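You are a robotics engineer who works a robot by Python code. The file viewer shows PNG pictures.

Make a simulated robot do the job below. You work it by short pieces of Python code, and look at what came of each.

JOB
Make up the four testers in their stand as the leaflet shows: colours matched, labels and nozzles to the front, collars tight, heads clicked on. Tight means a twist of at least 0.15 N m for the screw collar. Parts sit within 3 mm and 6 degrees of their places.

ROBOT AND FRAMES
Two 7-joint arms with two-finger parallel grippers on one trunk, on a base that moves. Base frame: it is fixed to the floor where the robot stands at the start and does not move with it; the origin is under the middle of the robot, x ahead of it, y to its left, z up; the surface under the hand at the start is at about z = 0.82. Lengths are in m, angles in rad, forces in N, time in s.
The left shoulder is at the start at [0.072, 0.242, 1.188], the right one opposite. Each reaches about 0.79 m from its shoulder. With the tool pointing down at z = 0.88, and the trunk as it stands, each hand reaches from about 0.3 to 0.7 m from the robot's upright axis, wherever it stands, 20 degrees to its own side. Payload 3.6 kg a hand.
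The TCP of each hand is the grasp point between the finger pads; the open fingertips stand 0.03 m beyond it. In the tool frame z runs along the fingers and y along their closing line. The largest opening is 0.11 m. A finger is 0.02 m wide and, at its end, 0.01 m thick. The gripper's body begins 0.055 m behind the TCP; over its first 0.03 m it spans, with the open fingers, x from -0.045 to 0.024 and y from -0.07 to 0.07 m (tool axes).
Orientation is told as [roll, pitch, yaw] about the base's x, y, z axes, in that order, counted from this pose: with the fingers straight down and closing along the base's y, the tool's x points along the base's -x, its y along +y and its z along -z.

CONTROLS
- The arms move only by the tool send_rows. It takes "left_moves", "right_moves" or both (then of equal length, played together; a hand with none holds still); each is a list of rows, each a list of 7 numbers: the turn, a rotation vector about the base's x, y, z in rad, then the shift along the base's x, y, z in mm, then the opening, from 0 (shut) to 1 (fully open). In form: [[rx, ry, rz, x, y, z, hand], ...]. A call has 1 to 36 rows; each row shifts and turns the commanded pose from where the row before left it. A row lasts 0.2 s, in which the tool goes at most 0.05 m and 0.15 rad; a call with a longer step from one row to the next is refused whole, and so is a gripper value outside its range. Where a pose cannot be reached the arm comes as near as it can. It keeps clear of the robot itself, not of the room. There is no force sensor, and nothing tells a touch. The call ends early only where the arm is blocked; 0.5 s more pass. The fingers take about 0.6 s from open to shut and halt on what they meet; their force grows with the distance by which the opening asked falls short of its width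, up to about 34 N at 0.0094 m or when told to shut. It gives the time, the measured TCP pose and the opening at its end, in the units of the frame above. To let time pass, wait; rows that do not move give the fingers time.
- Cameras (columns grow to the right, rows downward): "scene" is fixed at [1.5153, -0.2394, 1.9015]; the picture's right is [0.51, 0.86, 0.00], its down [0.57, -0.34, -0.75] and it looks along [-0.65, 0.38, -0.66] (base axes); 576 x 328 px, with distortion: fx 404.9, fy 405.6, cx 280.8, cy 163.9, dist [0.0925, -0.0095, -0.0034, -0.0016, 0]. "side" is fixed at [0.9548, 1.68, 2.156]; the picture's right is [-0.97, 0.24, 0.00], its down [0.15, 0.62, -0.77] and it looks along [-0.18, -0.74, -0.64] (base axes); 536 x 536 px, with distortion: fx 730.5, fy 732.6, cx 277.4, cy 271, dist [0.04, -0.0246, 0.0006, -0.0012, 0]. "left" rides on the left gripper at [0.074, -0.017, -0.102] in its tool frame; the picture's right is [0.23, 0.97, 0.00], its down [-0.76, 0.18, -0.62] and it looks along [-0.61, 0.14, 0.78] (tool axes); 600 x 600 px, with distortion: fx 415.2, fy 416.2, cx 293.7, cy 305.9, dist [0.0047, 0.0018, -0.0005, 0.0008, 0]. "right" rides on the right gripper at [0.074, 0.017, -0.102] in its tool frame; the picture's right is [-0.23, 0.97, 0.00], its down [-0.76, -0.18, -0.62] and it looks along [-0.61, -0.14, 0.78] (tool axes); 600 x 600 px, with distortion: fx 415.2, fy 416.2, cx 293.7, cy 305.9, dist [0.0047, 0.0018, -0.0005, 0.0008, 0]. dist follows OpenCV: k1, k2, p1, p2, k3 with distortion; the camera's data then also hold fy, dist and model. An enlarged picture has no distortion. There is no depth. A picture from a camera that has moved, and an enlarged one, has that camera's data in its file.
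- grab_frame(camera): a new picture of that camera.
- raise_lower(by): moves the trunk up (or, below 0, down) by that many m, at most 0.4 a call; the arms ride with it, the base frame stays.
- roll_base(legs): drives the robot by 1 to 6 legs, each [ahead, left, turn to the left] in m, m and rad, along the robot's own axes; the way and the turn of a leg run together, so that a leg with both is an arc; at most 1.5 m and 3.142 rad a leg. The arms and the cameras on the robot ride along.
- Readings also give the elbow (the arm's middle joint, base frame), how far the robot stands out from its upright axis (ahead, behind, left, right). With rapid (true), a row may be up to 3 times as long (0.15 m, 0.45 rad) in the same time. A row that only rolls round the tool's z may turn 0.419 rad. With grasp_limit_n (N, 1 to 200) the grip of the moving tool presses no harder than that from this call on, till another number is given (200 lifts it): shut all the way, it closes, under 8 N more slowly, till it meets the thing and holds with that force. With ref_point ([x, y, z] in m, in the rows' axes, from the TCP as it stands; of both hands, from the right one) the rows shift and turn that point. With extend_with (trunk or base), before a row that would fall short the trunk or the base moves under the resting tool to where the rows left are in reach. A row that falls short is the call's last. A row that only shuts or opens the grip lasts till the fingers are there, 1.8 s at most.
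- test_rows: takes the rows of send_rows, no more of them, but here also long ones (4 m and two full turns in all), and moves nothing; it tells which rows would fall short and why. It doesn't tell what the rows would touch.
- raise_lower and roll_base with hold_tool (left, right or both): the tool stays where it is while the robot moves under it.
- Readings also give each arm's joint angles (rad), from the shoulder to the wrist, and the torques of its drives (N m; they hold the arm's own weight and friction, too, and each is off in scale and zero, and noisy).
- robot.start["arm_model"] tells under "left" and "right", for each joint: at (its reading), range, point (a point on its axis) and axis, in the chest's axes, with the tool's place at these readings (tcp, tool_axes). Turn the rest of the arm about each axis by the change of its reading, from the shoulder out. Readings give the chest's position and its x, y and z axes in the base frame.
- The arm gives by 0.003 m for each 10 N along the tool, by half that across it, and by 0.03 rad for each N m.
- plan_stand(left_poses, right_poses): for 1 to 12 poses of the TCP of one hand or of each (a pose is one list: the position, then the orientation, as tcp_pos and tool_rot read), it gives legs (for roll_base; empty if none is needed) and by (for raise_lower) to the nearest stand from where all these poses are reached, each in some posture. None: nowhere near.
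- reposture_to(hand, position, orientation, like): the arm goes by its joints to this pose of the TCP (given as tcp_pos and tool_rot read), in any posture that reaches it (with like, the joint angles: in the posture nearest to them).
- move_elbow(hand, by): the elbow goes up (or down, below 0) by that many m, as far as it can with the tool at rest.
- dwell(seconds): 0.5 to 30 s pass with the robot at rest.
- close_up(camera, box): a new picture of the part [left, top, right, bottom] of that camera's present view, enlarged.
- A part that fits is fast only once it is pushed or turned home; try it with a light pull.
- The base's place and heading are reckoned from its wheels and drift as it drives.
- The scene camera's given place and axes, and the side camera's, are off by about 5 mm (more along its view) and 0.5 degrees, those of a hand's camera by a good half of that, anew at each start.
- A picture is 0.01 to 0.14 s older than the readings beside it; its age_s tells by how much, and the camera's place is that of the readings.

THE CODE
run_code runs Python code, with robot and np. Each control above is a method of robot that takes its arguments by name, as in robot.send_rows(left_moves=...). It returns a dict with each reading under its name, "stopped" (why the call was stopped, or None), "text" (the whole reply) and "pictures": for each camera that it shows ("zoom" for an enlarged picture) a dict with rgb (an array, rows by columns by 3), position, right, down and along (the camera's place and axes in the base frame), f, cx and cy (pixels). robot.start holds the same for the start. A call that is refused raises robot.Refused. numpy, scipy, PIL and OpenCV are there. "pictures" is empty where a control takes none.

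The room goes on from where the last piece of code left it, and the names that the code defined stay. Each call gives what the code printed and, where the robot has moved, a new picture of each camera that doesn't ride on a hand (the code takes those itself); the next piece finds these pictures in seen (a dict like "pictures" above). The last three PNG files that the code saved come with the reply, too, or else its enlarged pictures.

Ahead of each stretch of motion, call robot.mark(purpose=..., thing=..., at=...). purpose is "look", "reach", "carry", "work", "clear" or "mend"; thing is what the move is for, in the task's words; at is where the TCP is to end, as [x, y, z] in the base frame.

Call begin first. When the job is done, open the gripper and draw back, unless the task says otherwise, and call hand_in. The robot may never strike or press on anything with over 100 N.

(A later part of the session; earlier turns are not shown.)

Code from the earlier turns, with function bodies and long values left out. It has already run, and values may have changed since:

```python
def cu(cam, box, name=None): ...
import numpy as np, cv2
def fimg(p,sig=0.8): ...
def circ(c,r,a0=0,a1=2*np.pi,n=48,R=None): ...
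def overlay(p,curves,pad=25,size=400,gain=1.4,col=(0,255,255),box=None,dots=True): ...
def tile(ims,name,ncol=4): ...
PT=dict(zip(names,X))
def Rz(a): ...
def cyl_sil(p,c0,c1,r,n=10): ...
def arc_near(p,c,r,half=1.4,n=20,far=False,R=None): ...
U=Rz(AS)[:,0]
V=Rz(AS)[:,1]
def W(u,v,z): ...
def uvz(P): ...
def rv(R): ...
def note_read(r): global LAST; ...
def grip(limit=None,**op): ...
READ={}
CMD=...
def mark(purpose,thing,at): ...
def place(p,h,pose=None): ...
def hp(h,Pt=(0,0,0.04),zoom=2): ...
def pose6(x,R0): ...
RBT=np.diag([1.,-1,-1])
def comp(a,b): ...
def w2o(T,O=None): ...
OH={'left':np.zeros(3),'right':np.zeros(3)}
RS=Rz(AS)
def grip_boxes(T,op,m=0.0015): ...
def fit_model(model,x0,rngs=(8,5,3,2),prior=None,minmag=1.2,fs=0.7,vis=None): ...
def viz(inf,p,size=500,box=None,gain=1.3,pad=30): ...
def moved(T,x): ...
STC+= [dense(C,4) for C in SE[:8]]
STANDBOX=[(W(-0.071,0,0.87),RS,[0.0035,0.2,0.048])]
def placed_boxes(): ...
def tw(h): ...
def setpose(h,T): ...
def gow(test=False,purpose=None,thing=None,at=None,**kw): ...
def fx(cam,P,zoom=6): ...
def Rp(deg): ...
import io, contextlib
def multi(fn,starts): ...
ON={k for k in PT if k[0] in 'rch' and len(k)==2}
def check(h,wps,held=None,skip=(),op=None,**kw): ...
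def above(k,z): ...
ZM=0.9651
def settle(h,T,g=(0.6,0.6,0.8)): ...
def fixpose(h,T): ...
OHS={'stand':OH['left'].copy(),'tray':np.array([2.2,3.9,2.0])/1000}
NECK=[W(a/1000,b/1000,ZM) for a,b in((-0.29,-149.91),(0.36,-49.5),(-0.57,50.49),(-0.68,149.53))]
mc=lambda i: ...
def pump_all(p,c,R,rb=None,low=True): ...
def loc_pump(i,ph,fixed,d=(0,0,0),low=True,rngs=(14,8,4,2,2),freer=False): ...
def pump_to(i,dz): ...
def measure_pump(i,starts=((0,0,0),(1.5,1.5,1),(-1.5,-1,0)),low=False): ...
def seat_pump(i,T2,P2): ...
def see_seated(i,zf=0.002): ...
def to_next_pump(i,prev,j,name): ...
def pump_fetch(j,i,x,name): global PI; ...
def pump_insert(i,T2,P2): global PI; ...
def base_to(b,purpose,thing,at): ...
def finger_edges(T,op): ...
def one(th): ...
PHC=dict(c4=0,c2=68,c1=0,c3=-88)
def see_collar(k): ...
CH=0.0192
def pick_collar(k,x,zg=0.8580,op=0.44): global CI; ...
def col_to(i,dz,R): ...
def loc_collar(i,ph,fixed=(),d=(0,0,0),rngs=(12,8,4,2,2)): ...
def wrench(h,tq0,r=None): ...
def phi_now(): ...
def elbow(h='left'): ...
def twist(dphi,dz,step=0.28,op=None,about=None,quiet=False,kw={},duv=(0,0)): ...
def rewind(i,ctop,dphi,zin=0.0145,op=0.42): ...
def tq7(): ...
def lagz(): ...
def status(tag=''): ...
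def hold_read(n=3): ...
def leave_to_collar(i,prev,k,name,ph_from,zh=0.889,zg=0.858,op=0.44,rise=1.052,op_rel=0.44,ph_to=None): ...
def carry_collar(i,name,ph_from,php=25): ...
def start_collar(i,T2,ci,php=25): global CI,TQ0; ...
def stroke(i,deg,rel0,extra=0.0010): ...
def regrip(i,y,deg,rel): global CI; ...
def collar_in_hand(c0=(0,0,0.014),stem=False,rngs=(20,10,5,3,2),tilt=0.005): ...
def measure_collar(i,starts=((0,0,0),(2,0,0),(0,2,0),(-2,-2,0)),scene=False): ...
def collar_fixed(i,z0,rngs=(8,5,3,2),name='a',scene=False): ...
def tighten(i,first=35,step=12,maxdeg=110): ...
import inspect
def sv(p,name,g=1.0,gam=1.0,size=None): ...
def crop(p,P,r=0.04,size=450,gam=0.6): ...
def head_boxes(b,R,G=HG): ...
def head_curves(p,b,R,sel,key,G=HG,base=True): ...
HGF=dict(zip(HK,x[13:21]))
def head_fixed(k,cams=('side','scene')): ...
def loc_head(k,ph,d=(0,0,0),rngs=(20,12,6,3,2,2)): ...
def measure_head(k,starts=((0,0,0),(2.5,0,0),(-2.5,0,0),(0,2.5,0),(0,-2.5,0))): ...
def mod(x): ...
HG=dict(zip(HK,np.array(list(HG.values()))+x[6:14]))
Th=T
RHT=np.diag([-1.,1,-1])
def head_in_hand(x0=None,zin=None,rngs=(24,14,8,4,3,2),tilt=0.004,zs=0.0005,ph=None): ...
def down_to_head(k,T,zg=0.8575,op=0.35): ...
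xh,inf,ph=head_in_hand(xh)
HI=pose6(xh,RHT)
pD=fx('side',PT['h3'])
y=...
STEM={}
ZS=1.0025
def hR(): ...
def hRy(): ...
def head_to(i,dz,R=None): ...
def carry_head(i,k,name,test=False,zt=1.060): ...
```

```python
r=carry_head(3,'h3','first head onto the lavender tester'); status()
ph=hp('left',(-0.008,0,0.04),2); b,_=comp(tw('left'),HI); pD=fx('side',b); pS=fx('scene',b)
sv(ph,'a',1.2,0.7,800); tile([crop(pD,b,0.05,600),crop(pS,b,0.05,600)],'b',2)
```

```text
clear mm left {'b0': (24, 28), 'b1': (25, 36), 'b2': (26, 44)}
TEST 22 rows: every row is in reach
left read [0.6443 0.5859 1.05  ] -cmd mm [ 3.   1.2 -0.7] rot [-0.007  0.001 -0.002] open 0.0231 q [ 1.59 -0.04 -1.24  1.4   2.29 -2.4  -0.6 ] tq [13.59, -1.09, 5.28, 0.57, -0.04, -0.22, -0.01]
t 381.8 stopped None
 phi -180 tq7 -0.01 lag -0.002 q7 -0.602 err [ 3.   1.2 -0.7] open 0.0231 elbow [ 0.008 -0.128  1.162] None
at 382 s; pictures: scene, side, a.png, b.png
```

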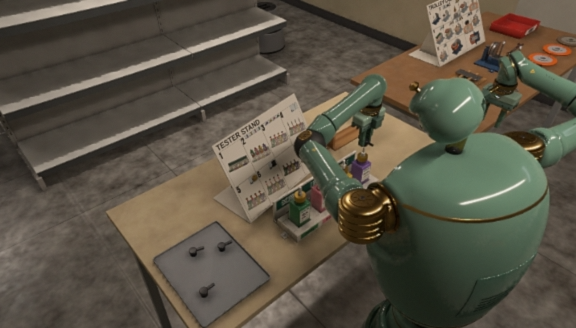

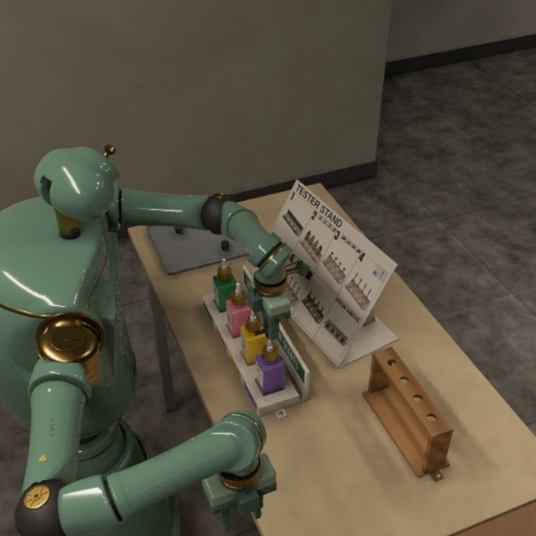

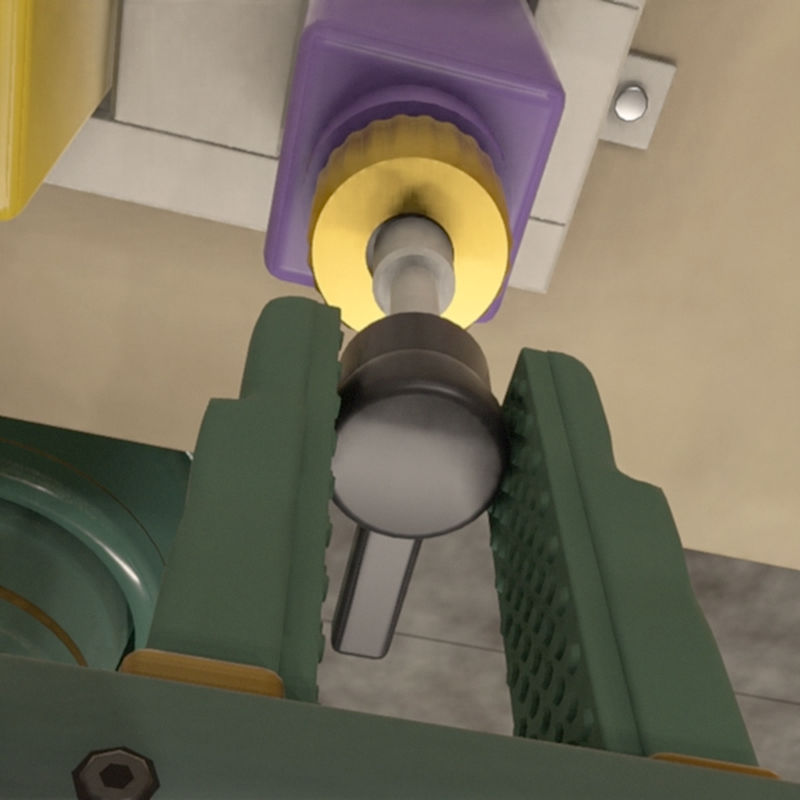

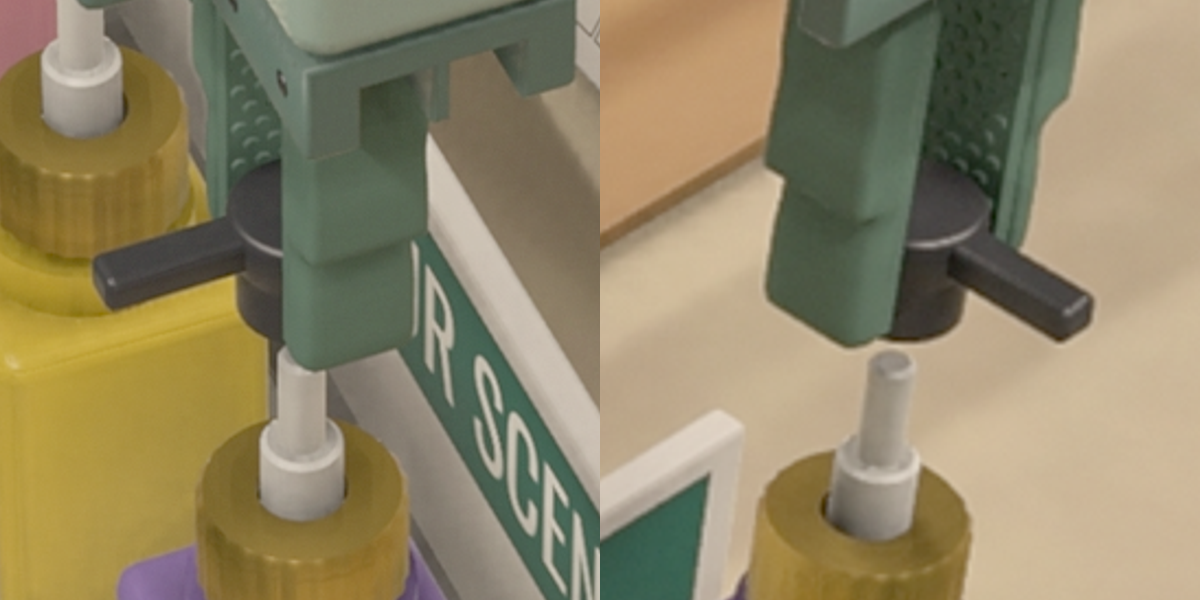

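```python
def shiftcam(p,d):
    q=dict(p); q['position']=p['position']+p['right']*d[0]+p['down']*d[1]; return q
def top_curves(p,f,hand=False):
    """f: stem top centre. curves of collar, boss and stem"""
    z=lambda a:np.array([f[0],f[1],f[2]+a]); zc=ZM+0.005-ZS; zb=0.9818-ZS
    stem=[(z(zb/2),RS,[0.0042,0.0042,-zb/2]),(z((zb+zc)/2),RS,[0.0066,0.0066,(zb-zc)/2-0.0003])]
    out=[(circ(z(zc),0.01705,n=64),stem),(arc_near(p,z(zc),0.0075,1.2),[]),(arc_near(p,z(zb),0.0069,1.3),[]),(circ(z(0),0.0036,n=24),[])]
    out+=[(C,[]) for C in cyl_sil(p,z(-0.0175),z(-0.002),0.0041)]
    if not hand: out+=[(C,[]) for C in cyl_sil(p,z(zc+0.002),z(zb-0.001),0.0069)+cyl_sil(p,z(zc-0.002),z(zc-CH+0.002),0.018)+[arc_near(p,z(zc-CH),0.0178,1.2,n=30)]]
    return out
def loc_on(i,ph,fixed,d=(0,0,0),dh=(0,0,0),rngs=(12,8,4,2,2),loose=False):
    T0=tw('left'); T0=(T0[0]+RS@np.array(d)/1000,T0[1]); sel={}; op=LAST['left_opening']; fimg(ph)
    cb=NECK[i]-[0,0,0.135]; hd=np.r_[np.array(dh)/1000,0,0,0]
    def parts(x):
        T=moved(T0,x); hi=moved(HI,x[6:12]+hd); return T,hi,comp(T,hi),STEM[i]+x[12:15]
    def mod(x):
        T,hi,(b,R),f=parts(x); q=place(ph,'left',T); gb=grip_boxes(T,op,0.0012); hb=head_boxes(b,R)
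        col=[(np.array([f[0],f[1],ZM+0.005-CH/2]),RS@Rz(a),[0.0175,0.0075,CH/2]) for a in(0,np.pi/4,np.pi/2,3*np.pi/4)]
        out=[(q,C,o+gb) for C,o in head_curves(q,b,R,sel,'h',HG)]
        out+=[(q,C,o+gb+hb) for C,o in top_curves(q,f,True)]
        out+=[(q,C,gb+hb+col+placed_boxes()+STANDBOX) for C in STC]
        for n,p in enumerate(fixed):
            p2=shiftcam(p,x[15+2*n:17+2*n])
            out+=[(p2,C,o+gb) for C,o in head_curves(p2,b,R,sel,n,HGF)]+[(p2,C,o+gb+hb) for C,o in top_curves(p2,f)]
        return out
    sg=np.r_[.01,.01,.003,.004,.004,.01, .0006,.0003,.004 if loose else .0007,.006,.03 if loose else .012,.02, .0006,.0006,.003 if loose else .0003,[.0004]*(2*len(fixed))]
    x,inf=fit_model(mod,np.zeros(len(sg)),rngs=rngs,prior=lambda x:x/sg)
    T,hi,(b,R),f=parts(x); Rr=RS.T@R
    print('head-stem',np.round(RS.T@(b-f)*1000,2),'lean u,v',np.round(np.degrees(Rr[:2,2]),1),'yaw',round(np.degrees(np.arctan2(Rr[1,0],Rr[0,0])),1),'| inhand',np.round(hi[0]*1000,2),'| stem',np.round(RS.T@(f-STEM[i])*1000,2),'tool deg',np.round(np.degrees(x[3:6]),2),inf['n'],inf['med'],inf['inl'])
    inf['pics']=None
    return (T,hi,f),inf
def dots(inf,p,size=450,P=None,r=0.045,gam=0.7):
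    return viz(inf,p,size,pad=30)
def measure_on(i,starts=((0,0,0),(2,0,0),(0,2,0),(-2,-2,0)),scene=True,loose=False,dhs=((0,0,0),)):
    ph=hp('left',(-0.008,0,0.04),2); b,_=comp(tw('left'),HI); c=(b+STEM[i])/2; ps=[fx('side',c)]+([fx('scene',c)] if scene else [])
    (T,hi,f),inf=multi(lambda s:loc_on(i,ph,ps,s[0],s[1],loose=loose),[(d,dh) for d in starts for dh in dhs])
    b,R=comp(T,hi); ims=[]
    for p in [place(ph,'left',T)]+ps:
        cs=[C for C,o in head_curves(p,b,R,{},0,HG)+top_curves(p,f,p['cam']=='left' if 'cam' in p else False)]
        ims.append(overlay(p,cs,pad=40,size=520,gain=1.6))
    tile(ims,'a',3); return T,hi,f
T2,hi,f=measure_on(3)
```

```text
652 head-stem [-0.11 -0.4  12.69] lean u,v [ 0.5 -0. ] yaw 0.3 | inhand [-1.32 -0.03 33.67] | stem [-0.11 -0.41 -0.04] tool deg [-0.18  0.1   0.11] 749 0.29 0.87
652 head-stem [-0.11 -0.4  12.69] lean u,v [ 0.5 -0. ] yaw 0.3 | inhand [-1.32 -0.03 33.67] | stem [-0.1  -0.41 -0.04] tool deg [-0.18  0.1   0.11] 749 0.29 0.87
652 head-stem [-0.11 -0.4  12.69] lean u,v [ 0.5 -0. ] yaw 0.3 | inhand [-1.32 -0.03 33.67] | stem [-0.1  -0.41 -0.04] tool deg [-0.18  0.1   0.11] 749 0.29 0.87
652 head-stem [-0.11 -0.4  12.69] lean u,v [ 0.5 -0. ] yaw 0.3 | inhand [-1.32 -0.03 33.67] | stem [-0.11 -0.41 -0.04] tool deg [-0.18  0.1   0.11] 749 0.29 0.87
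at 382 s; pictures: a.png
```

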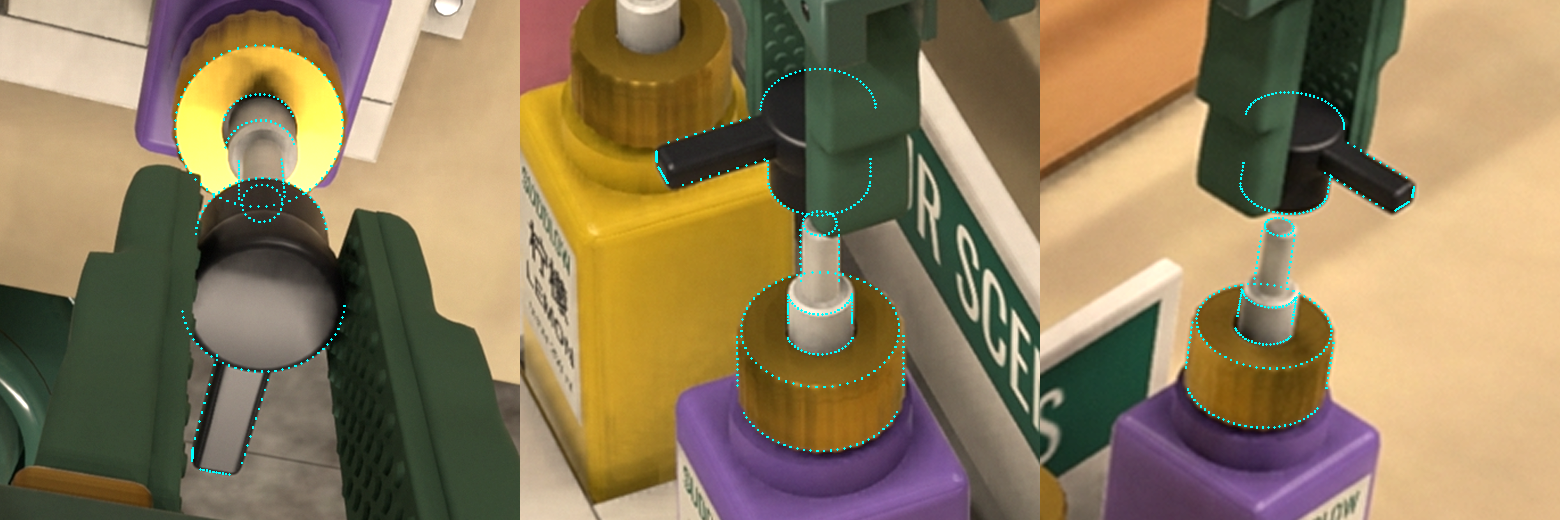

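```python
def adopt(i,T2,hi,f):
    global HI
    HI=hi; STEM[i]=np.array([f[0],f[1],ZS]); setpose('left',(T2[0],tw('left')[1]))
adopt(3,T2,hi,f); RH=hRy(); print(np.round(np.degrees(rv(RH@tw('left')[1].T)),2))
gow(test=None,v=0.025,left=[(*head_to(3,0.002,RH),0)])
T2,hi,f=measure_on(3,((0,0,0),(1,1,0))); TQ0=np.array(LAST['left_joint torques'])
```

```text
[ 0.    0.   -0.14]
left read [0.6457 0.5865 1.0392] -cmd mm [ 4.4  1.5 -0.9] rot [-0.007  0.001  0.   ] open 0.0231 q [ 1.57 -0.04 -1.25  1.4   2.26 -2.39 -0.61] tq [13.13, -1.05, 5.29, 0.95, -0.09, -0.16, 0.02]
t 382.9 stopped None
612 head-stem [0.21 0.21 2.24] lean u,v [ 0.5 -0. ] yaw 0.3 | inhand [-1.28 -0.04 33.6 ] | stem [-0.16  0.15 -0.06] tool deg [-0.26  0.03  0.23] 695 0.26 0.88
612 head-stem [0.21 0.21 2.24] lean u,v [ 0.5 -0. ] yaw 0.3 | inhand [-1.28 -0.04 33.6 ] | stem [-0.15  0.15 -0.05] tool deg [-0.25  0.03  0.23] 695 0.26 0.88
at 383 s; pictures: scene, side, a.png
```

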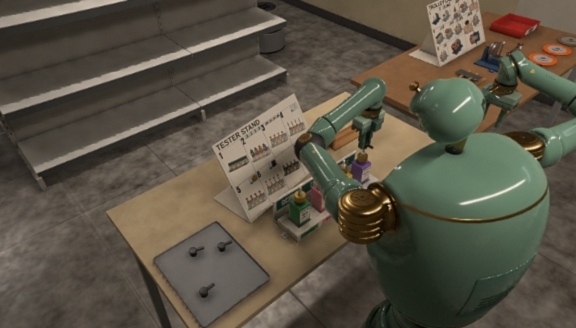

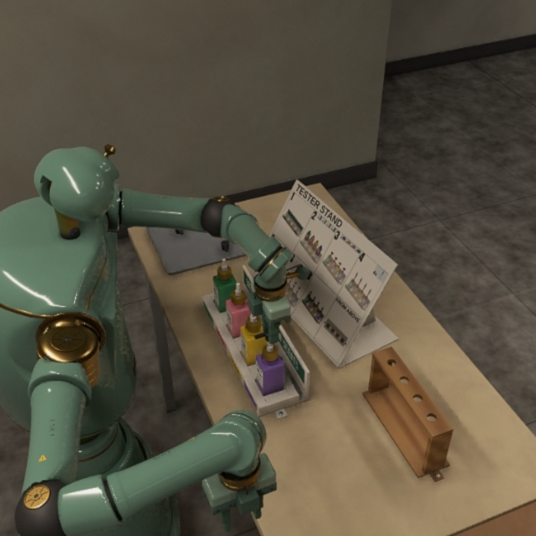

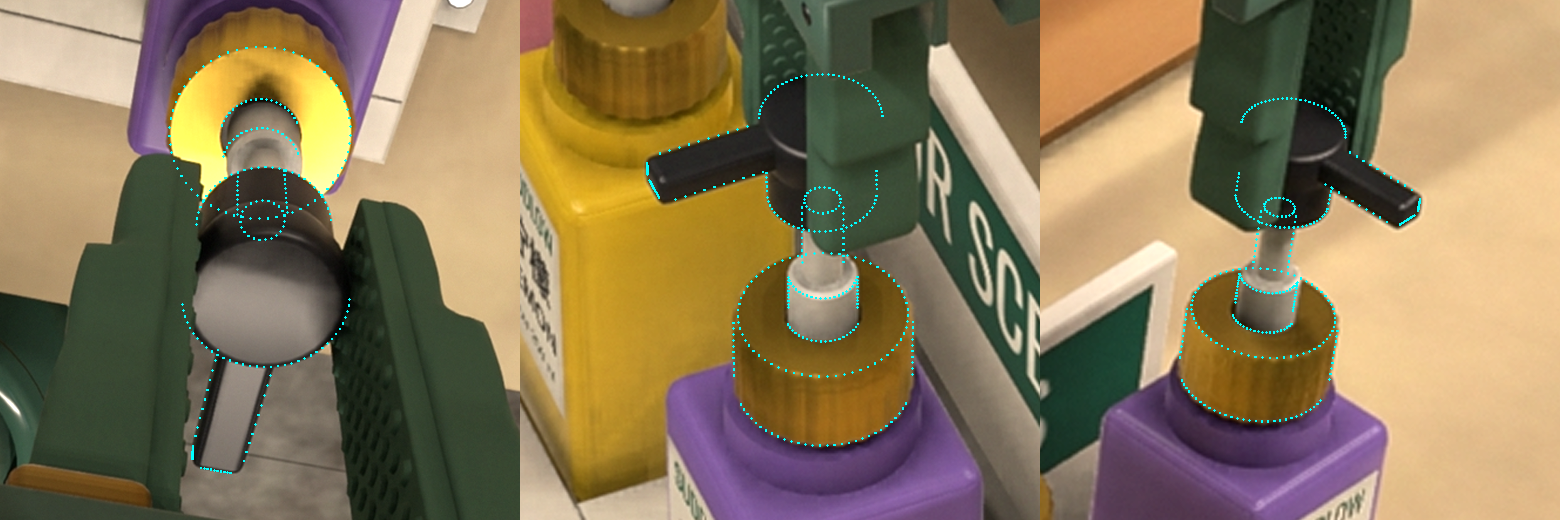

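```python
p1=cu('side',[255,235,345,325]); p2=cu('side',[285,275,375,365]); sv(p1,'a',1.15,0.8,900); sv(p2,'b',1.15,0.8,900)
p3=cu('scene',[230,145,326,215]); sv(p3,'c',1.15,0.8,1000)
```

```text
at 383 s; pictures: a.png, b.png, c.png
```

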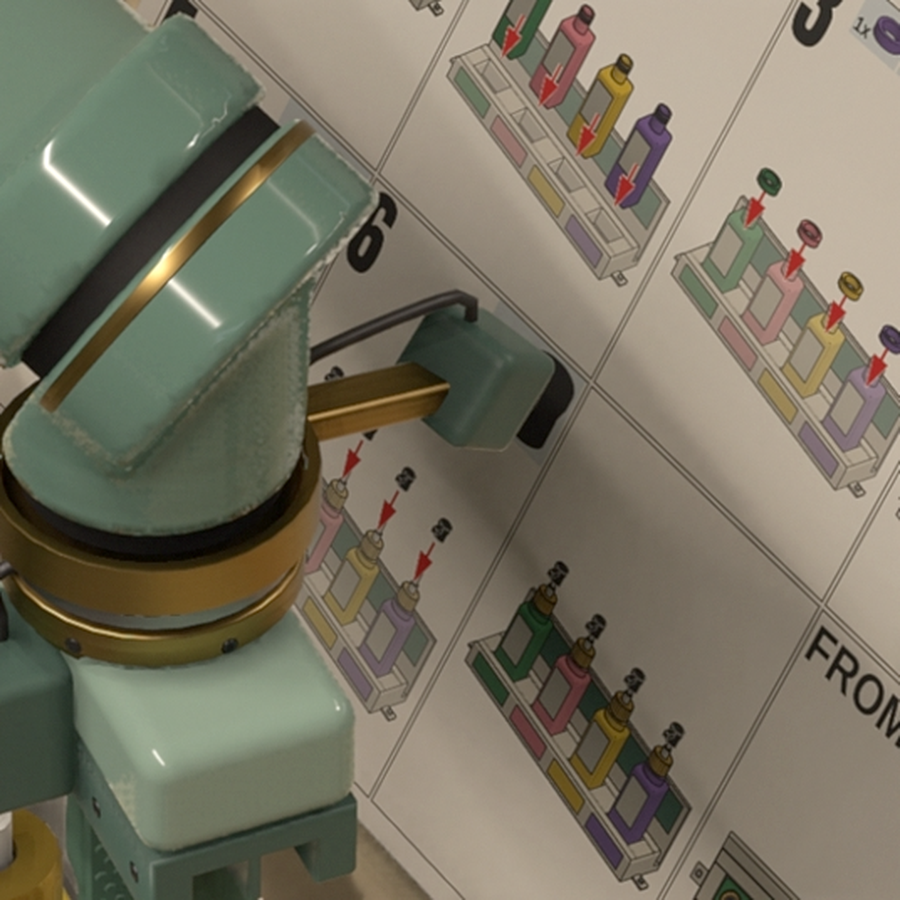

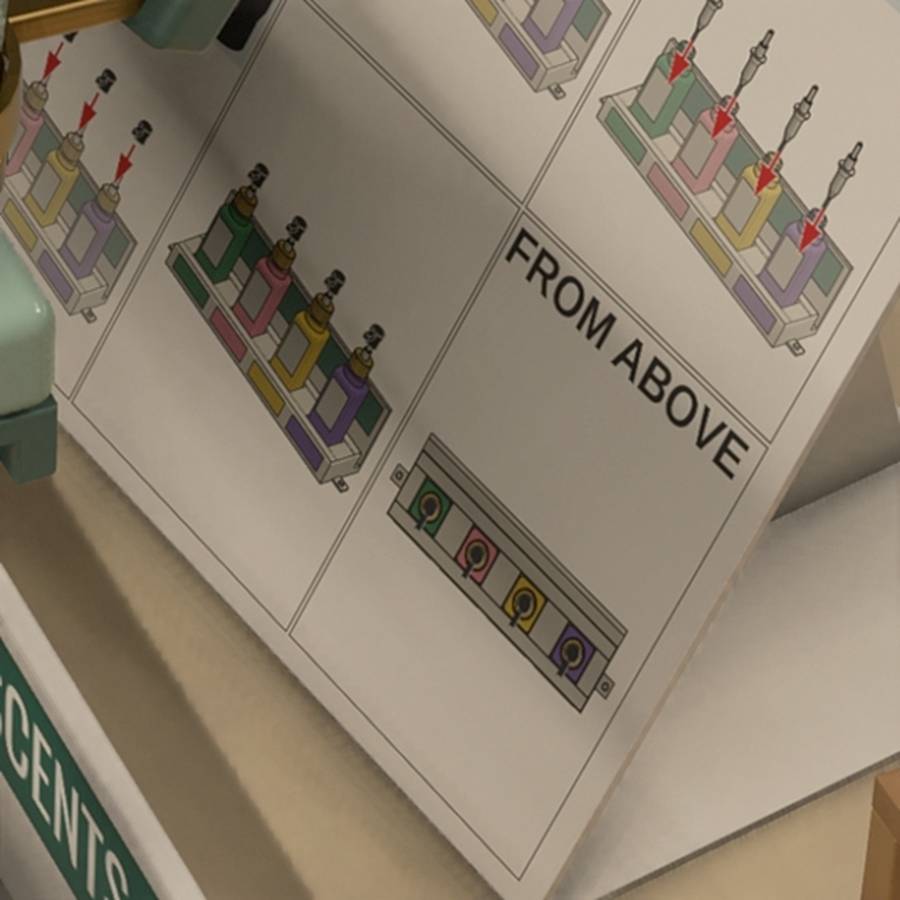

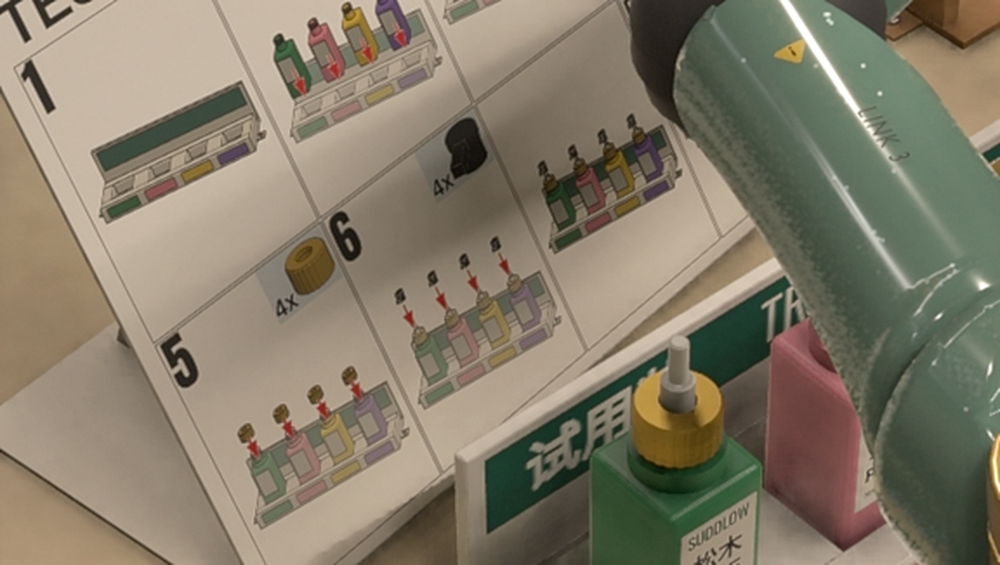

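```python
adopt(3,T2,hi,f); Z0=(READ['left'][0]-CMD['left'][0]).copy()
mark('work','press the head onto the lavender tester',w2o((head_to(3,-0.012,RH)[0],np.eye(3)))[0])
def push(i,dz,v=0.012,meas=True,scene=True,dhs=((0,0,0),(0,0,-2))):
    r=gow(test=None,v=v,quiet=True,left=[(*head_to(i,dz,RH),0)])
    e=(READ['left'][0]-CMD['left'][0]-Z0)*1000
    print('aim',dz*1000,'give mm',np.round(e,1),'exerted',wrench('left',TQ0),'open',LAST['left_opening'],r['stopped'])
    if meas: return measure_on(i,((0,0,0),(0,0,max(0.5,e[2]))),scene=scene,loose=True,dhs=dhs)
o=push(3,-0.006)
```

```text
aim -6.0 give mm [-0.2  0.3  1.2] exerted (array([-0.6,  0.2, -3.5]), array([-0.02, -0.1 , -0.08])) open 0.0231 None
594 head-stem [ 0.1   0.43 -4.82] lean u,v [ 0.6 -0.2] yaw 0.4 | inhand [-1.32 -0.04 33.65] | stem [ 0.34 -0.3  -0.06] tool deg [-0.15  0.2   0.25] 653 0.26 0.91
594 head-stem [ 0.1   0.43 -4.82] lean u,v [ 0.6 -0.2] yaw 0.4 | inhand [-1.31 -0.04 33.65] | stem [ 0.34 -0.3  -0.06] tool deg [-0.15  0.2   0.25] 653 0.27 0.91
594 head-stem [ 0.1   0.43 -4.81] lean u,v [ 0.6 -0.2] yaw 0.4 | inhand [-1.32 -0.04 33.66] | stem [ 0.34 -0.3  -0.04] tool deg [-0.15  0.2   0.25] 653 0.26 0.91
594 head-stem [ 0.1   0.43 -4.81] lean u,v [ 0.6 -0.2] yaw 0.4 | inhand [-1.32 -0.04 33.65] | stem [ 0.34 -0.3  -0.04] tool deg [-0.15  0.2   0.25] 653 0.26 0.91
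at 384 s; pictures: scene, side, a.png
```

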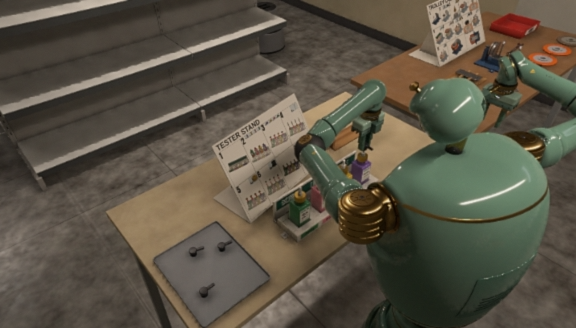

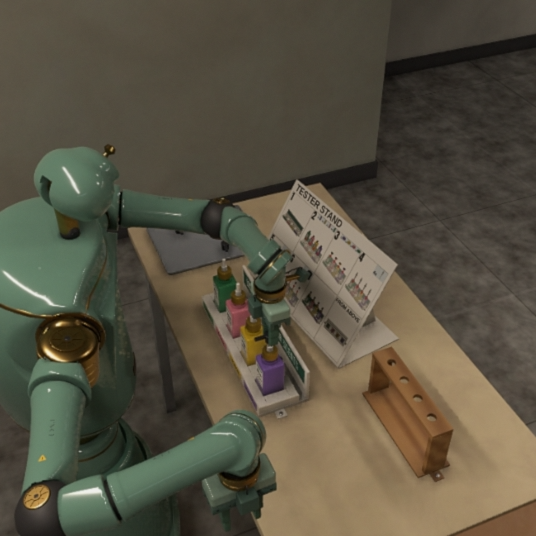

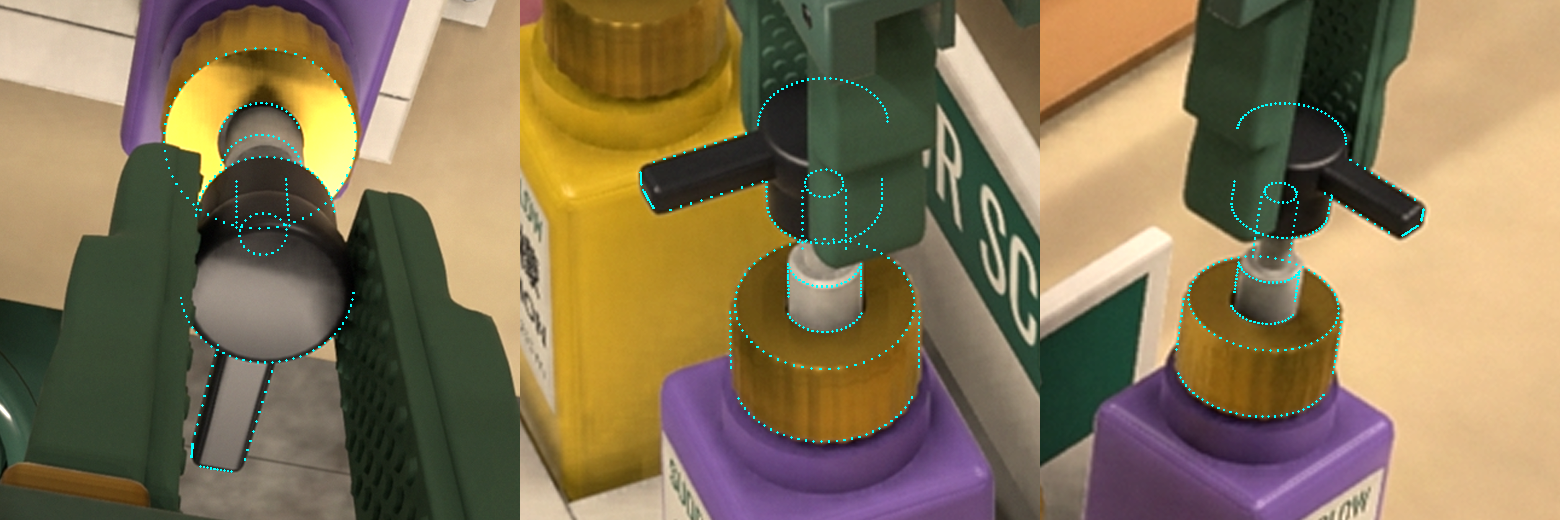

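```python
o=push(3,-0.011,dhs=((0,0,0),))
```

```text
aim -11.0 give mm [-0.6 -0.9  3.3] exerted (array([ 1. ,  0.7, -8.8]), array([-0.1 , -0.03, -0.07])) open 0.0231 None
566 head-stem [ 0.08  0.41 -7.06] lean u,v [ 0.7 -0.4] yaw 0.4 | inhand [-1.29 -0.06 33.62] | stem [ 0.56 -0.25 -0.1 ] tool deg [-0.01  0.21  0.26] 643 0.27 0.88
567 head-stem [ 0.08  0.41 -7.05] lean u,v [ 0.7 -0.4] yaw 0.4 | inhand [-1.3  -0.05 33.64] | stem [ 0.56 -0.26 -0.06] tool deg [-0.01  0.22  0.26] 644 0.27 0.88
at 385 s; pictures: scene, side, a.png
```

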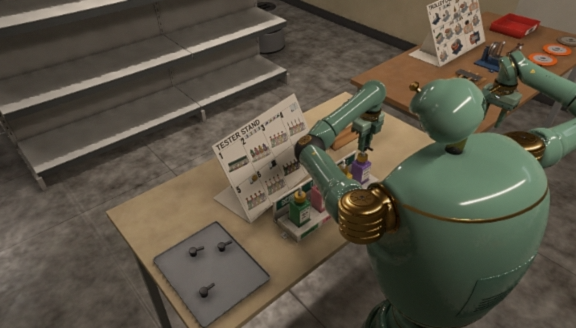

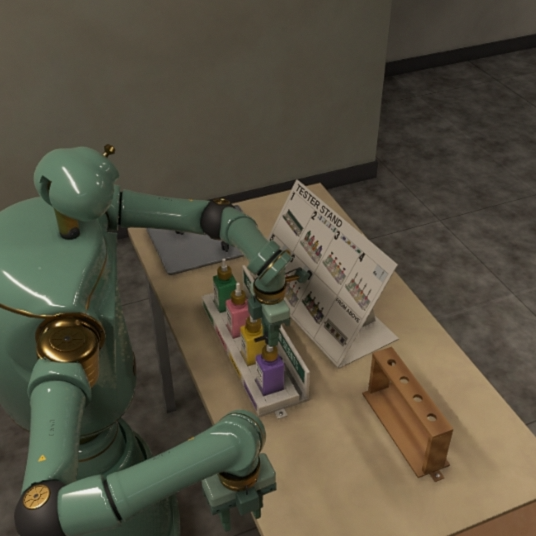

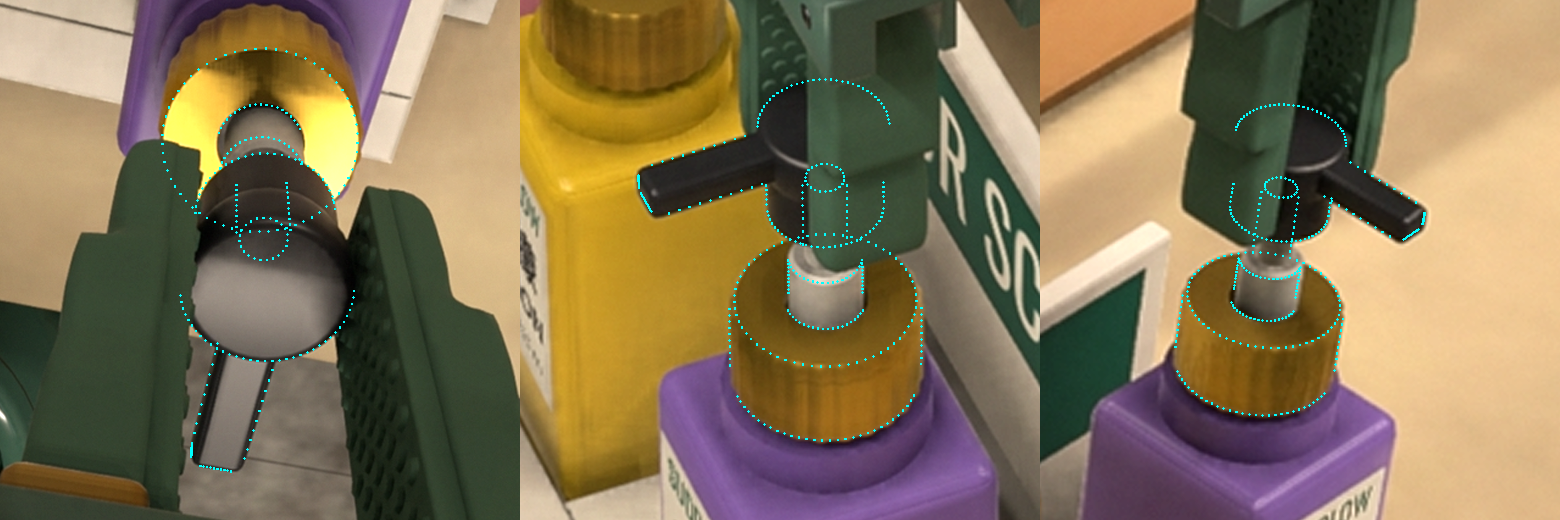

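```python
o=push(3,-0.015,dhs=((0,0,0),))
```

```text
aim -15.0 give mm [0.2 0.2 3.8] exerted (array([ 1.1, -0.2, -8.7]), array([0.04, 0.01, 0.02])) open 0.0231 None
545 head-stem [  0.1    0.52 -11.21] lean u,v [ 0.7 -0.5] yaw 0.4 | inhand [-1.3  -0.05 33.65] | stem [ 0.56 -0.16 -0.09] tool deg [0.11 0.19 0.19] 612 0.24 0.89
550 head-stem [  0.11   0.52 -11.21] lean u,v [ 0.6 -0.5] yaw 0.4 | inhand [-1.32 -0.04 33.68] | stem [ 0.56 -0.17 -0.04] tool deg [0.1  0.21 0.2 ] 611 0.24 0.9
at 385 s; pictures: scene, side, a.png
```

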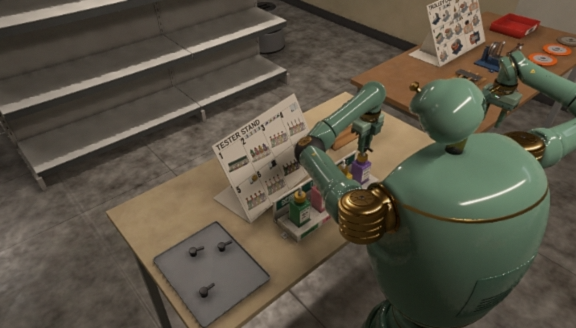

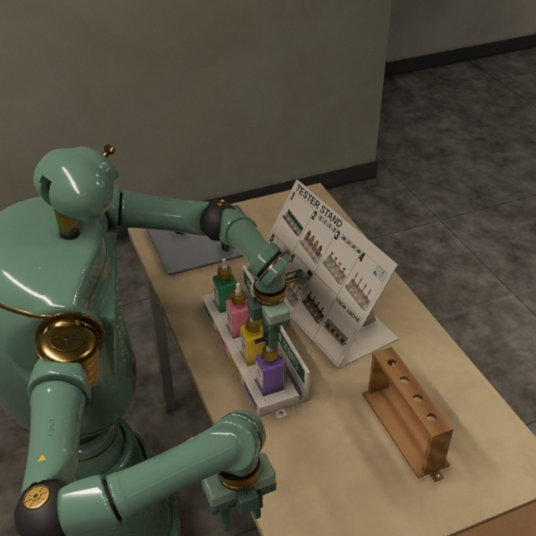

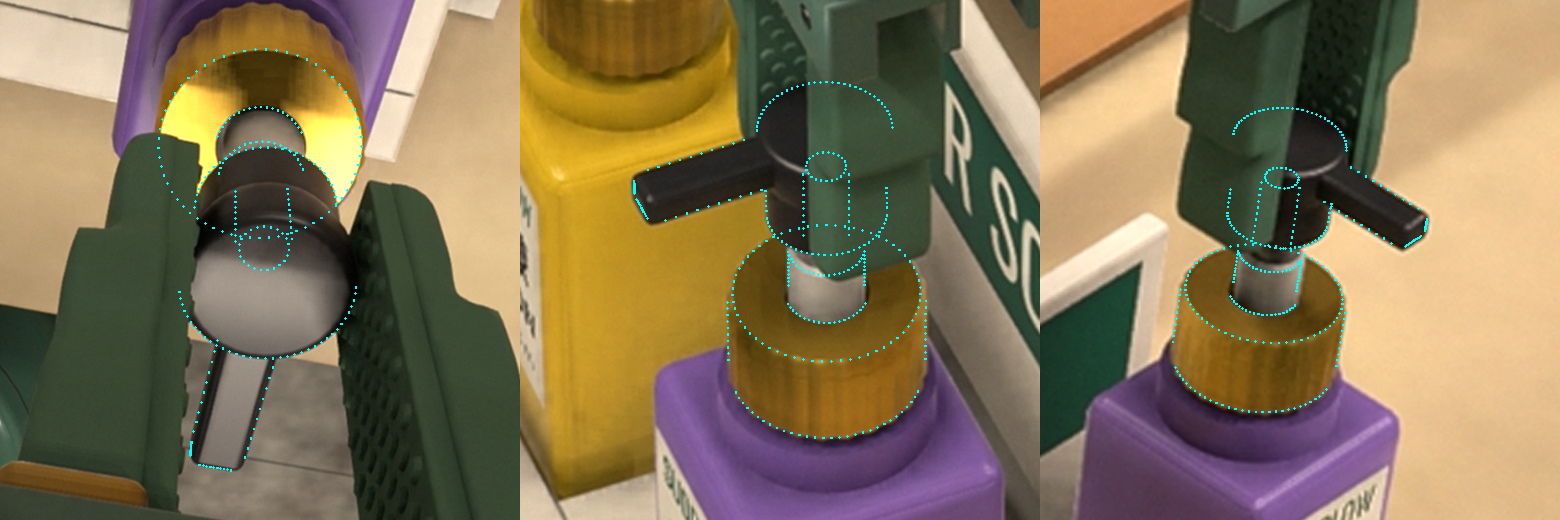

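```python
o=push(3,-0.019,dhs=((0,0,0),))
```

```text
aim -19.0 give mm [ 0.1 -0.   7.6] exerted (array([  0.2,  -0. , -16.8]), array([ 0.07, -0.03, -0.11])) open 0.0231 None
544 head-stem [  0.05   0.51 -11.38] lean u,v [ 0.7 -0.6] yaw 0.3 | inhand [-1.29 -0.06 33.63] | stem [ 0.44 -0.15 -0.15] tool deg [0.23 0.31 0.18] 611 0.26 0.89
544 head-stem [  0.06   0.51 -11.36] lean u,v [ 0.7 -0.6] yaw 0.3 | inhand [-1.31 -0.05 33.66] | stem [ 0.44 -0.16 -0.05] tool deg [0.22 0.33 0.18] 611 0.27 0.89
at 386 s; pictures: scene, side, a.png
```

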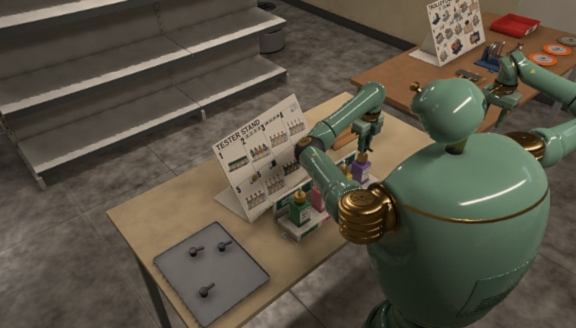

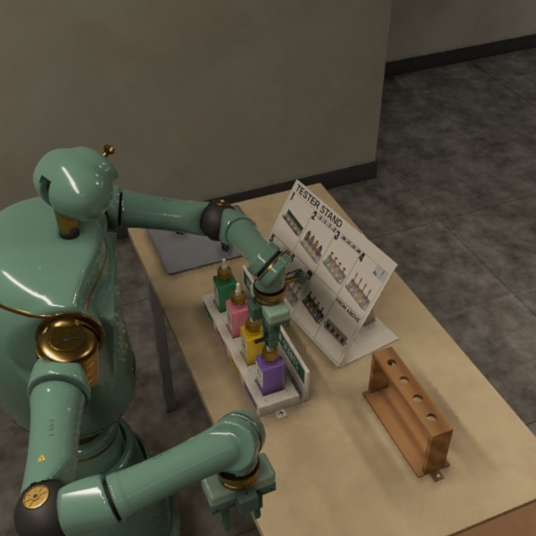

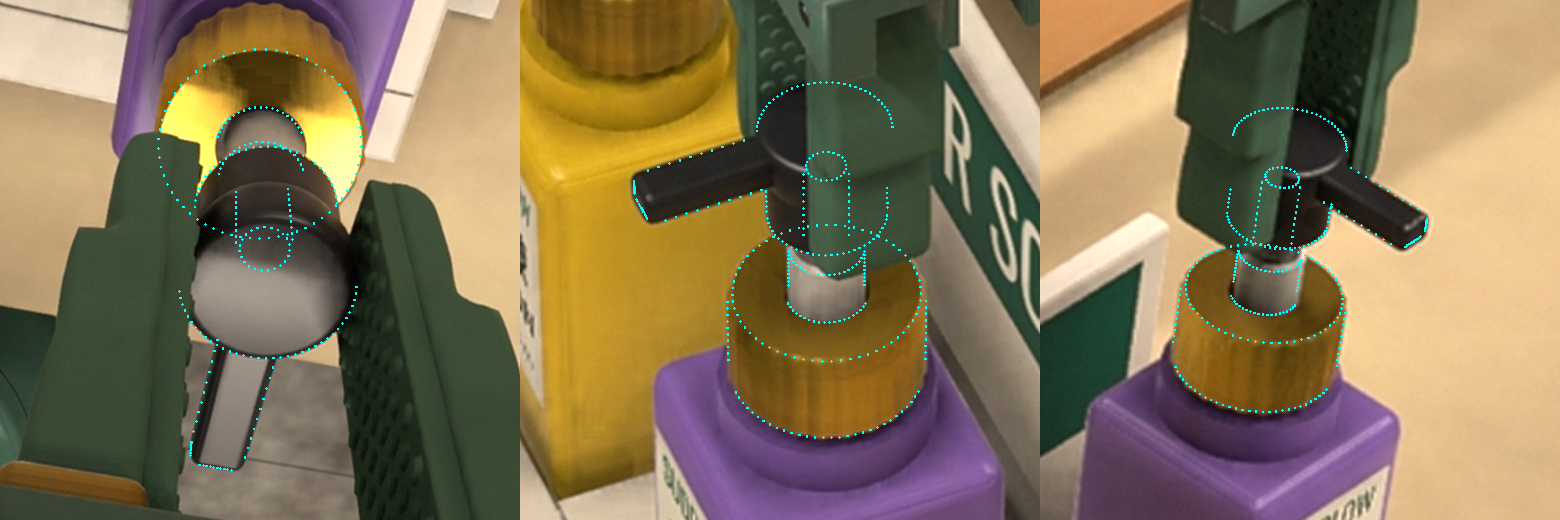

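```python
o=push(3,-0.023,dhs=((0,0,0),))
```

```text
aim -23.0 give mm [ 0.1 -0.3 11.4] exerted (array([  0.8,  -1.5, -23.8]), array([ 0.08,  0.18, -0.09])) open 0.0231 None
299 head-stem [  0.83   0.17 -26.51] lean u,v [ 0.7 -0.4] yaw -0.4 | inhand [-1.24 -0.06 33.56] | stem [ 0.18 -0.3  -0.43] tool deg [-0.04  0.33 -0.46] 356 0.3 0.84
540 head-stem [  0.04   0.51 -11.56] lean u,v [ 0.8 -0.7] yaw 0.2 | inhand [-1.3  -0.05 33.64] | stem [ 0.4  -0.08 -0.11] tool deg [0.33 0.41 0.13] 607 0.27 0.89
at 387 s; pictures: scene, side, a.png
```

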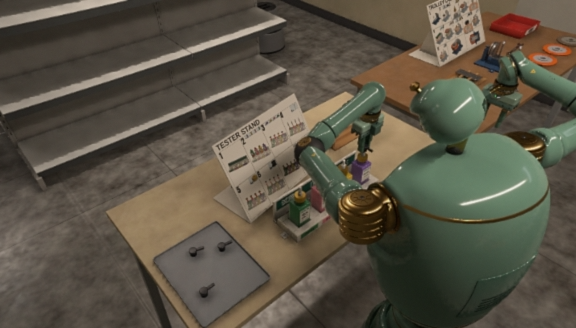

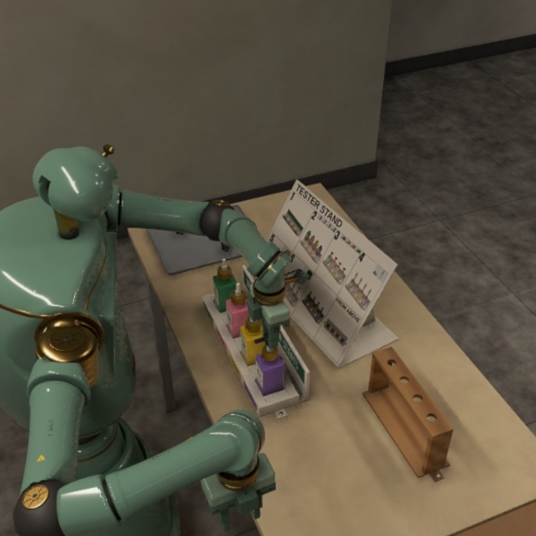

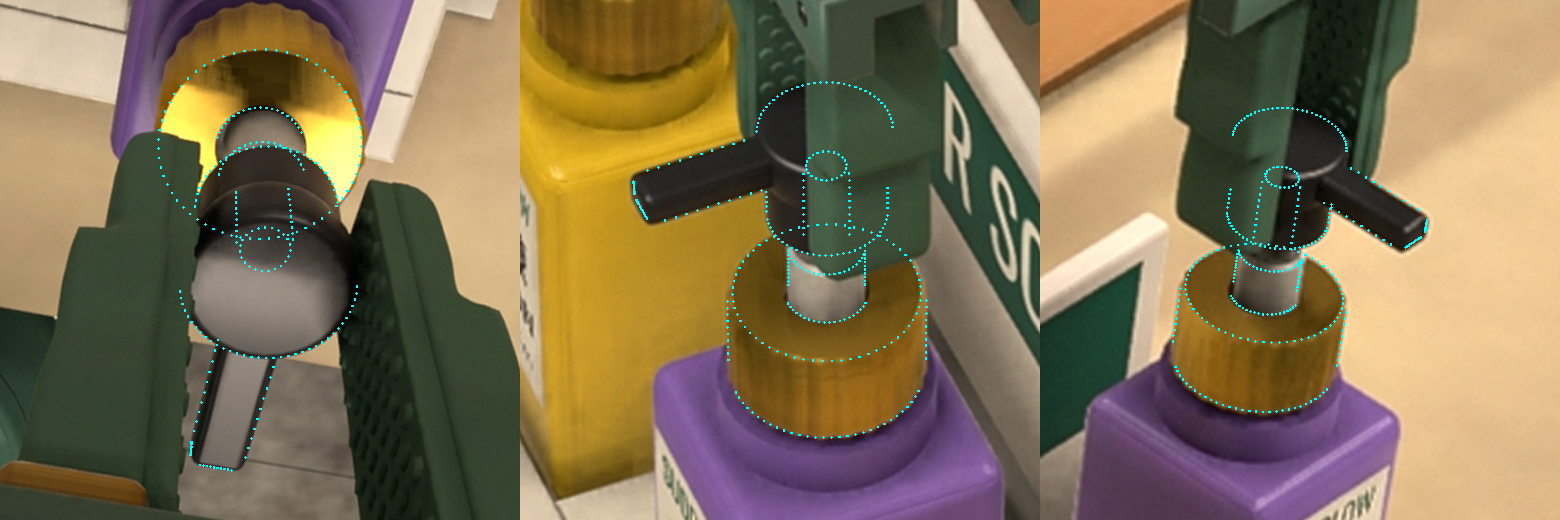

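```python
mark('work','check the head of the lavender tester with a light pull',w2o((head_to(3,-0.0075,RH)[0],np.eye(3)))[0])
o=push(3,-0.0075,v=0.025,dhs=((0,0,0),))
```

```text
aim -7.5 give mm [-1.1 -0.1 -0.2] exerted (array([-0.6,  1.6,  1. ]), array([-0.34, -0.11, -0.09])) open 0.0231 None
540 head-stem [  0.06   0.36 -11.24] lean u,v [ 0.6 -0.4] yaw 0.4 | inhand [-1.28 -0.05 33.59] | stem [-0.11 -0.51  3.33] tool deg [0.03 0.14 0.24] 607 0.24 0.89
540 head-stem [  0.06   0.36 -11.24] lean u,v [ 0.6 -0.4] yaw 0.4 | inhand [-1.28 -0.05 33.59] | stem [-0.11 -0.51  3.33] tool deg [0.03 0.14 0.24] 607 0.24 0.89
at 388 s; pictures: scene, side, a.png
```

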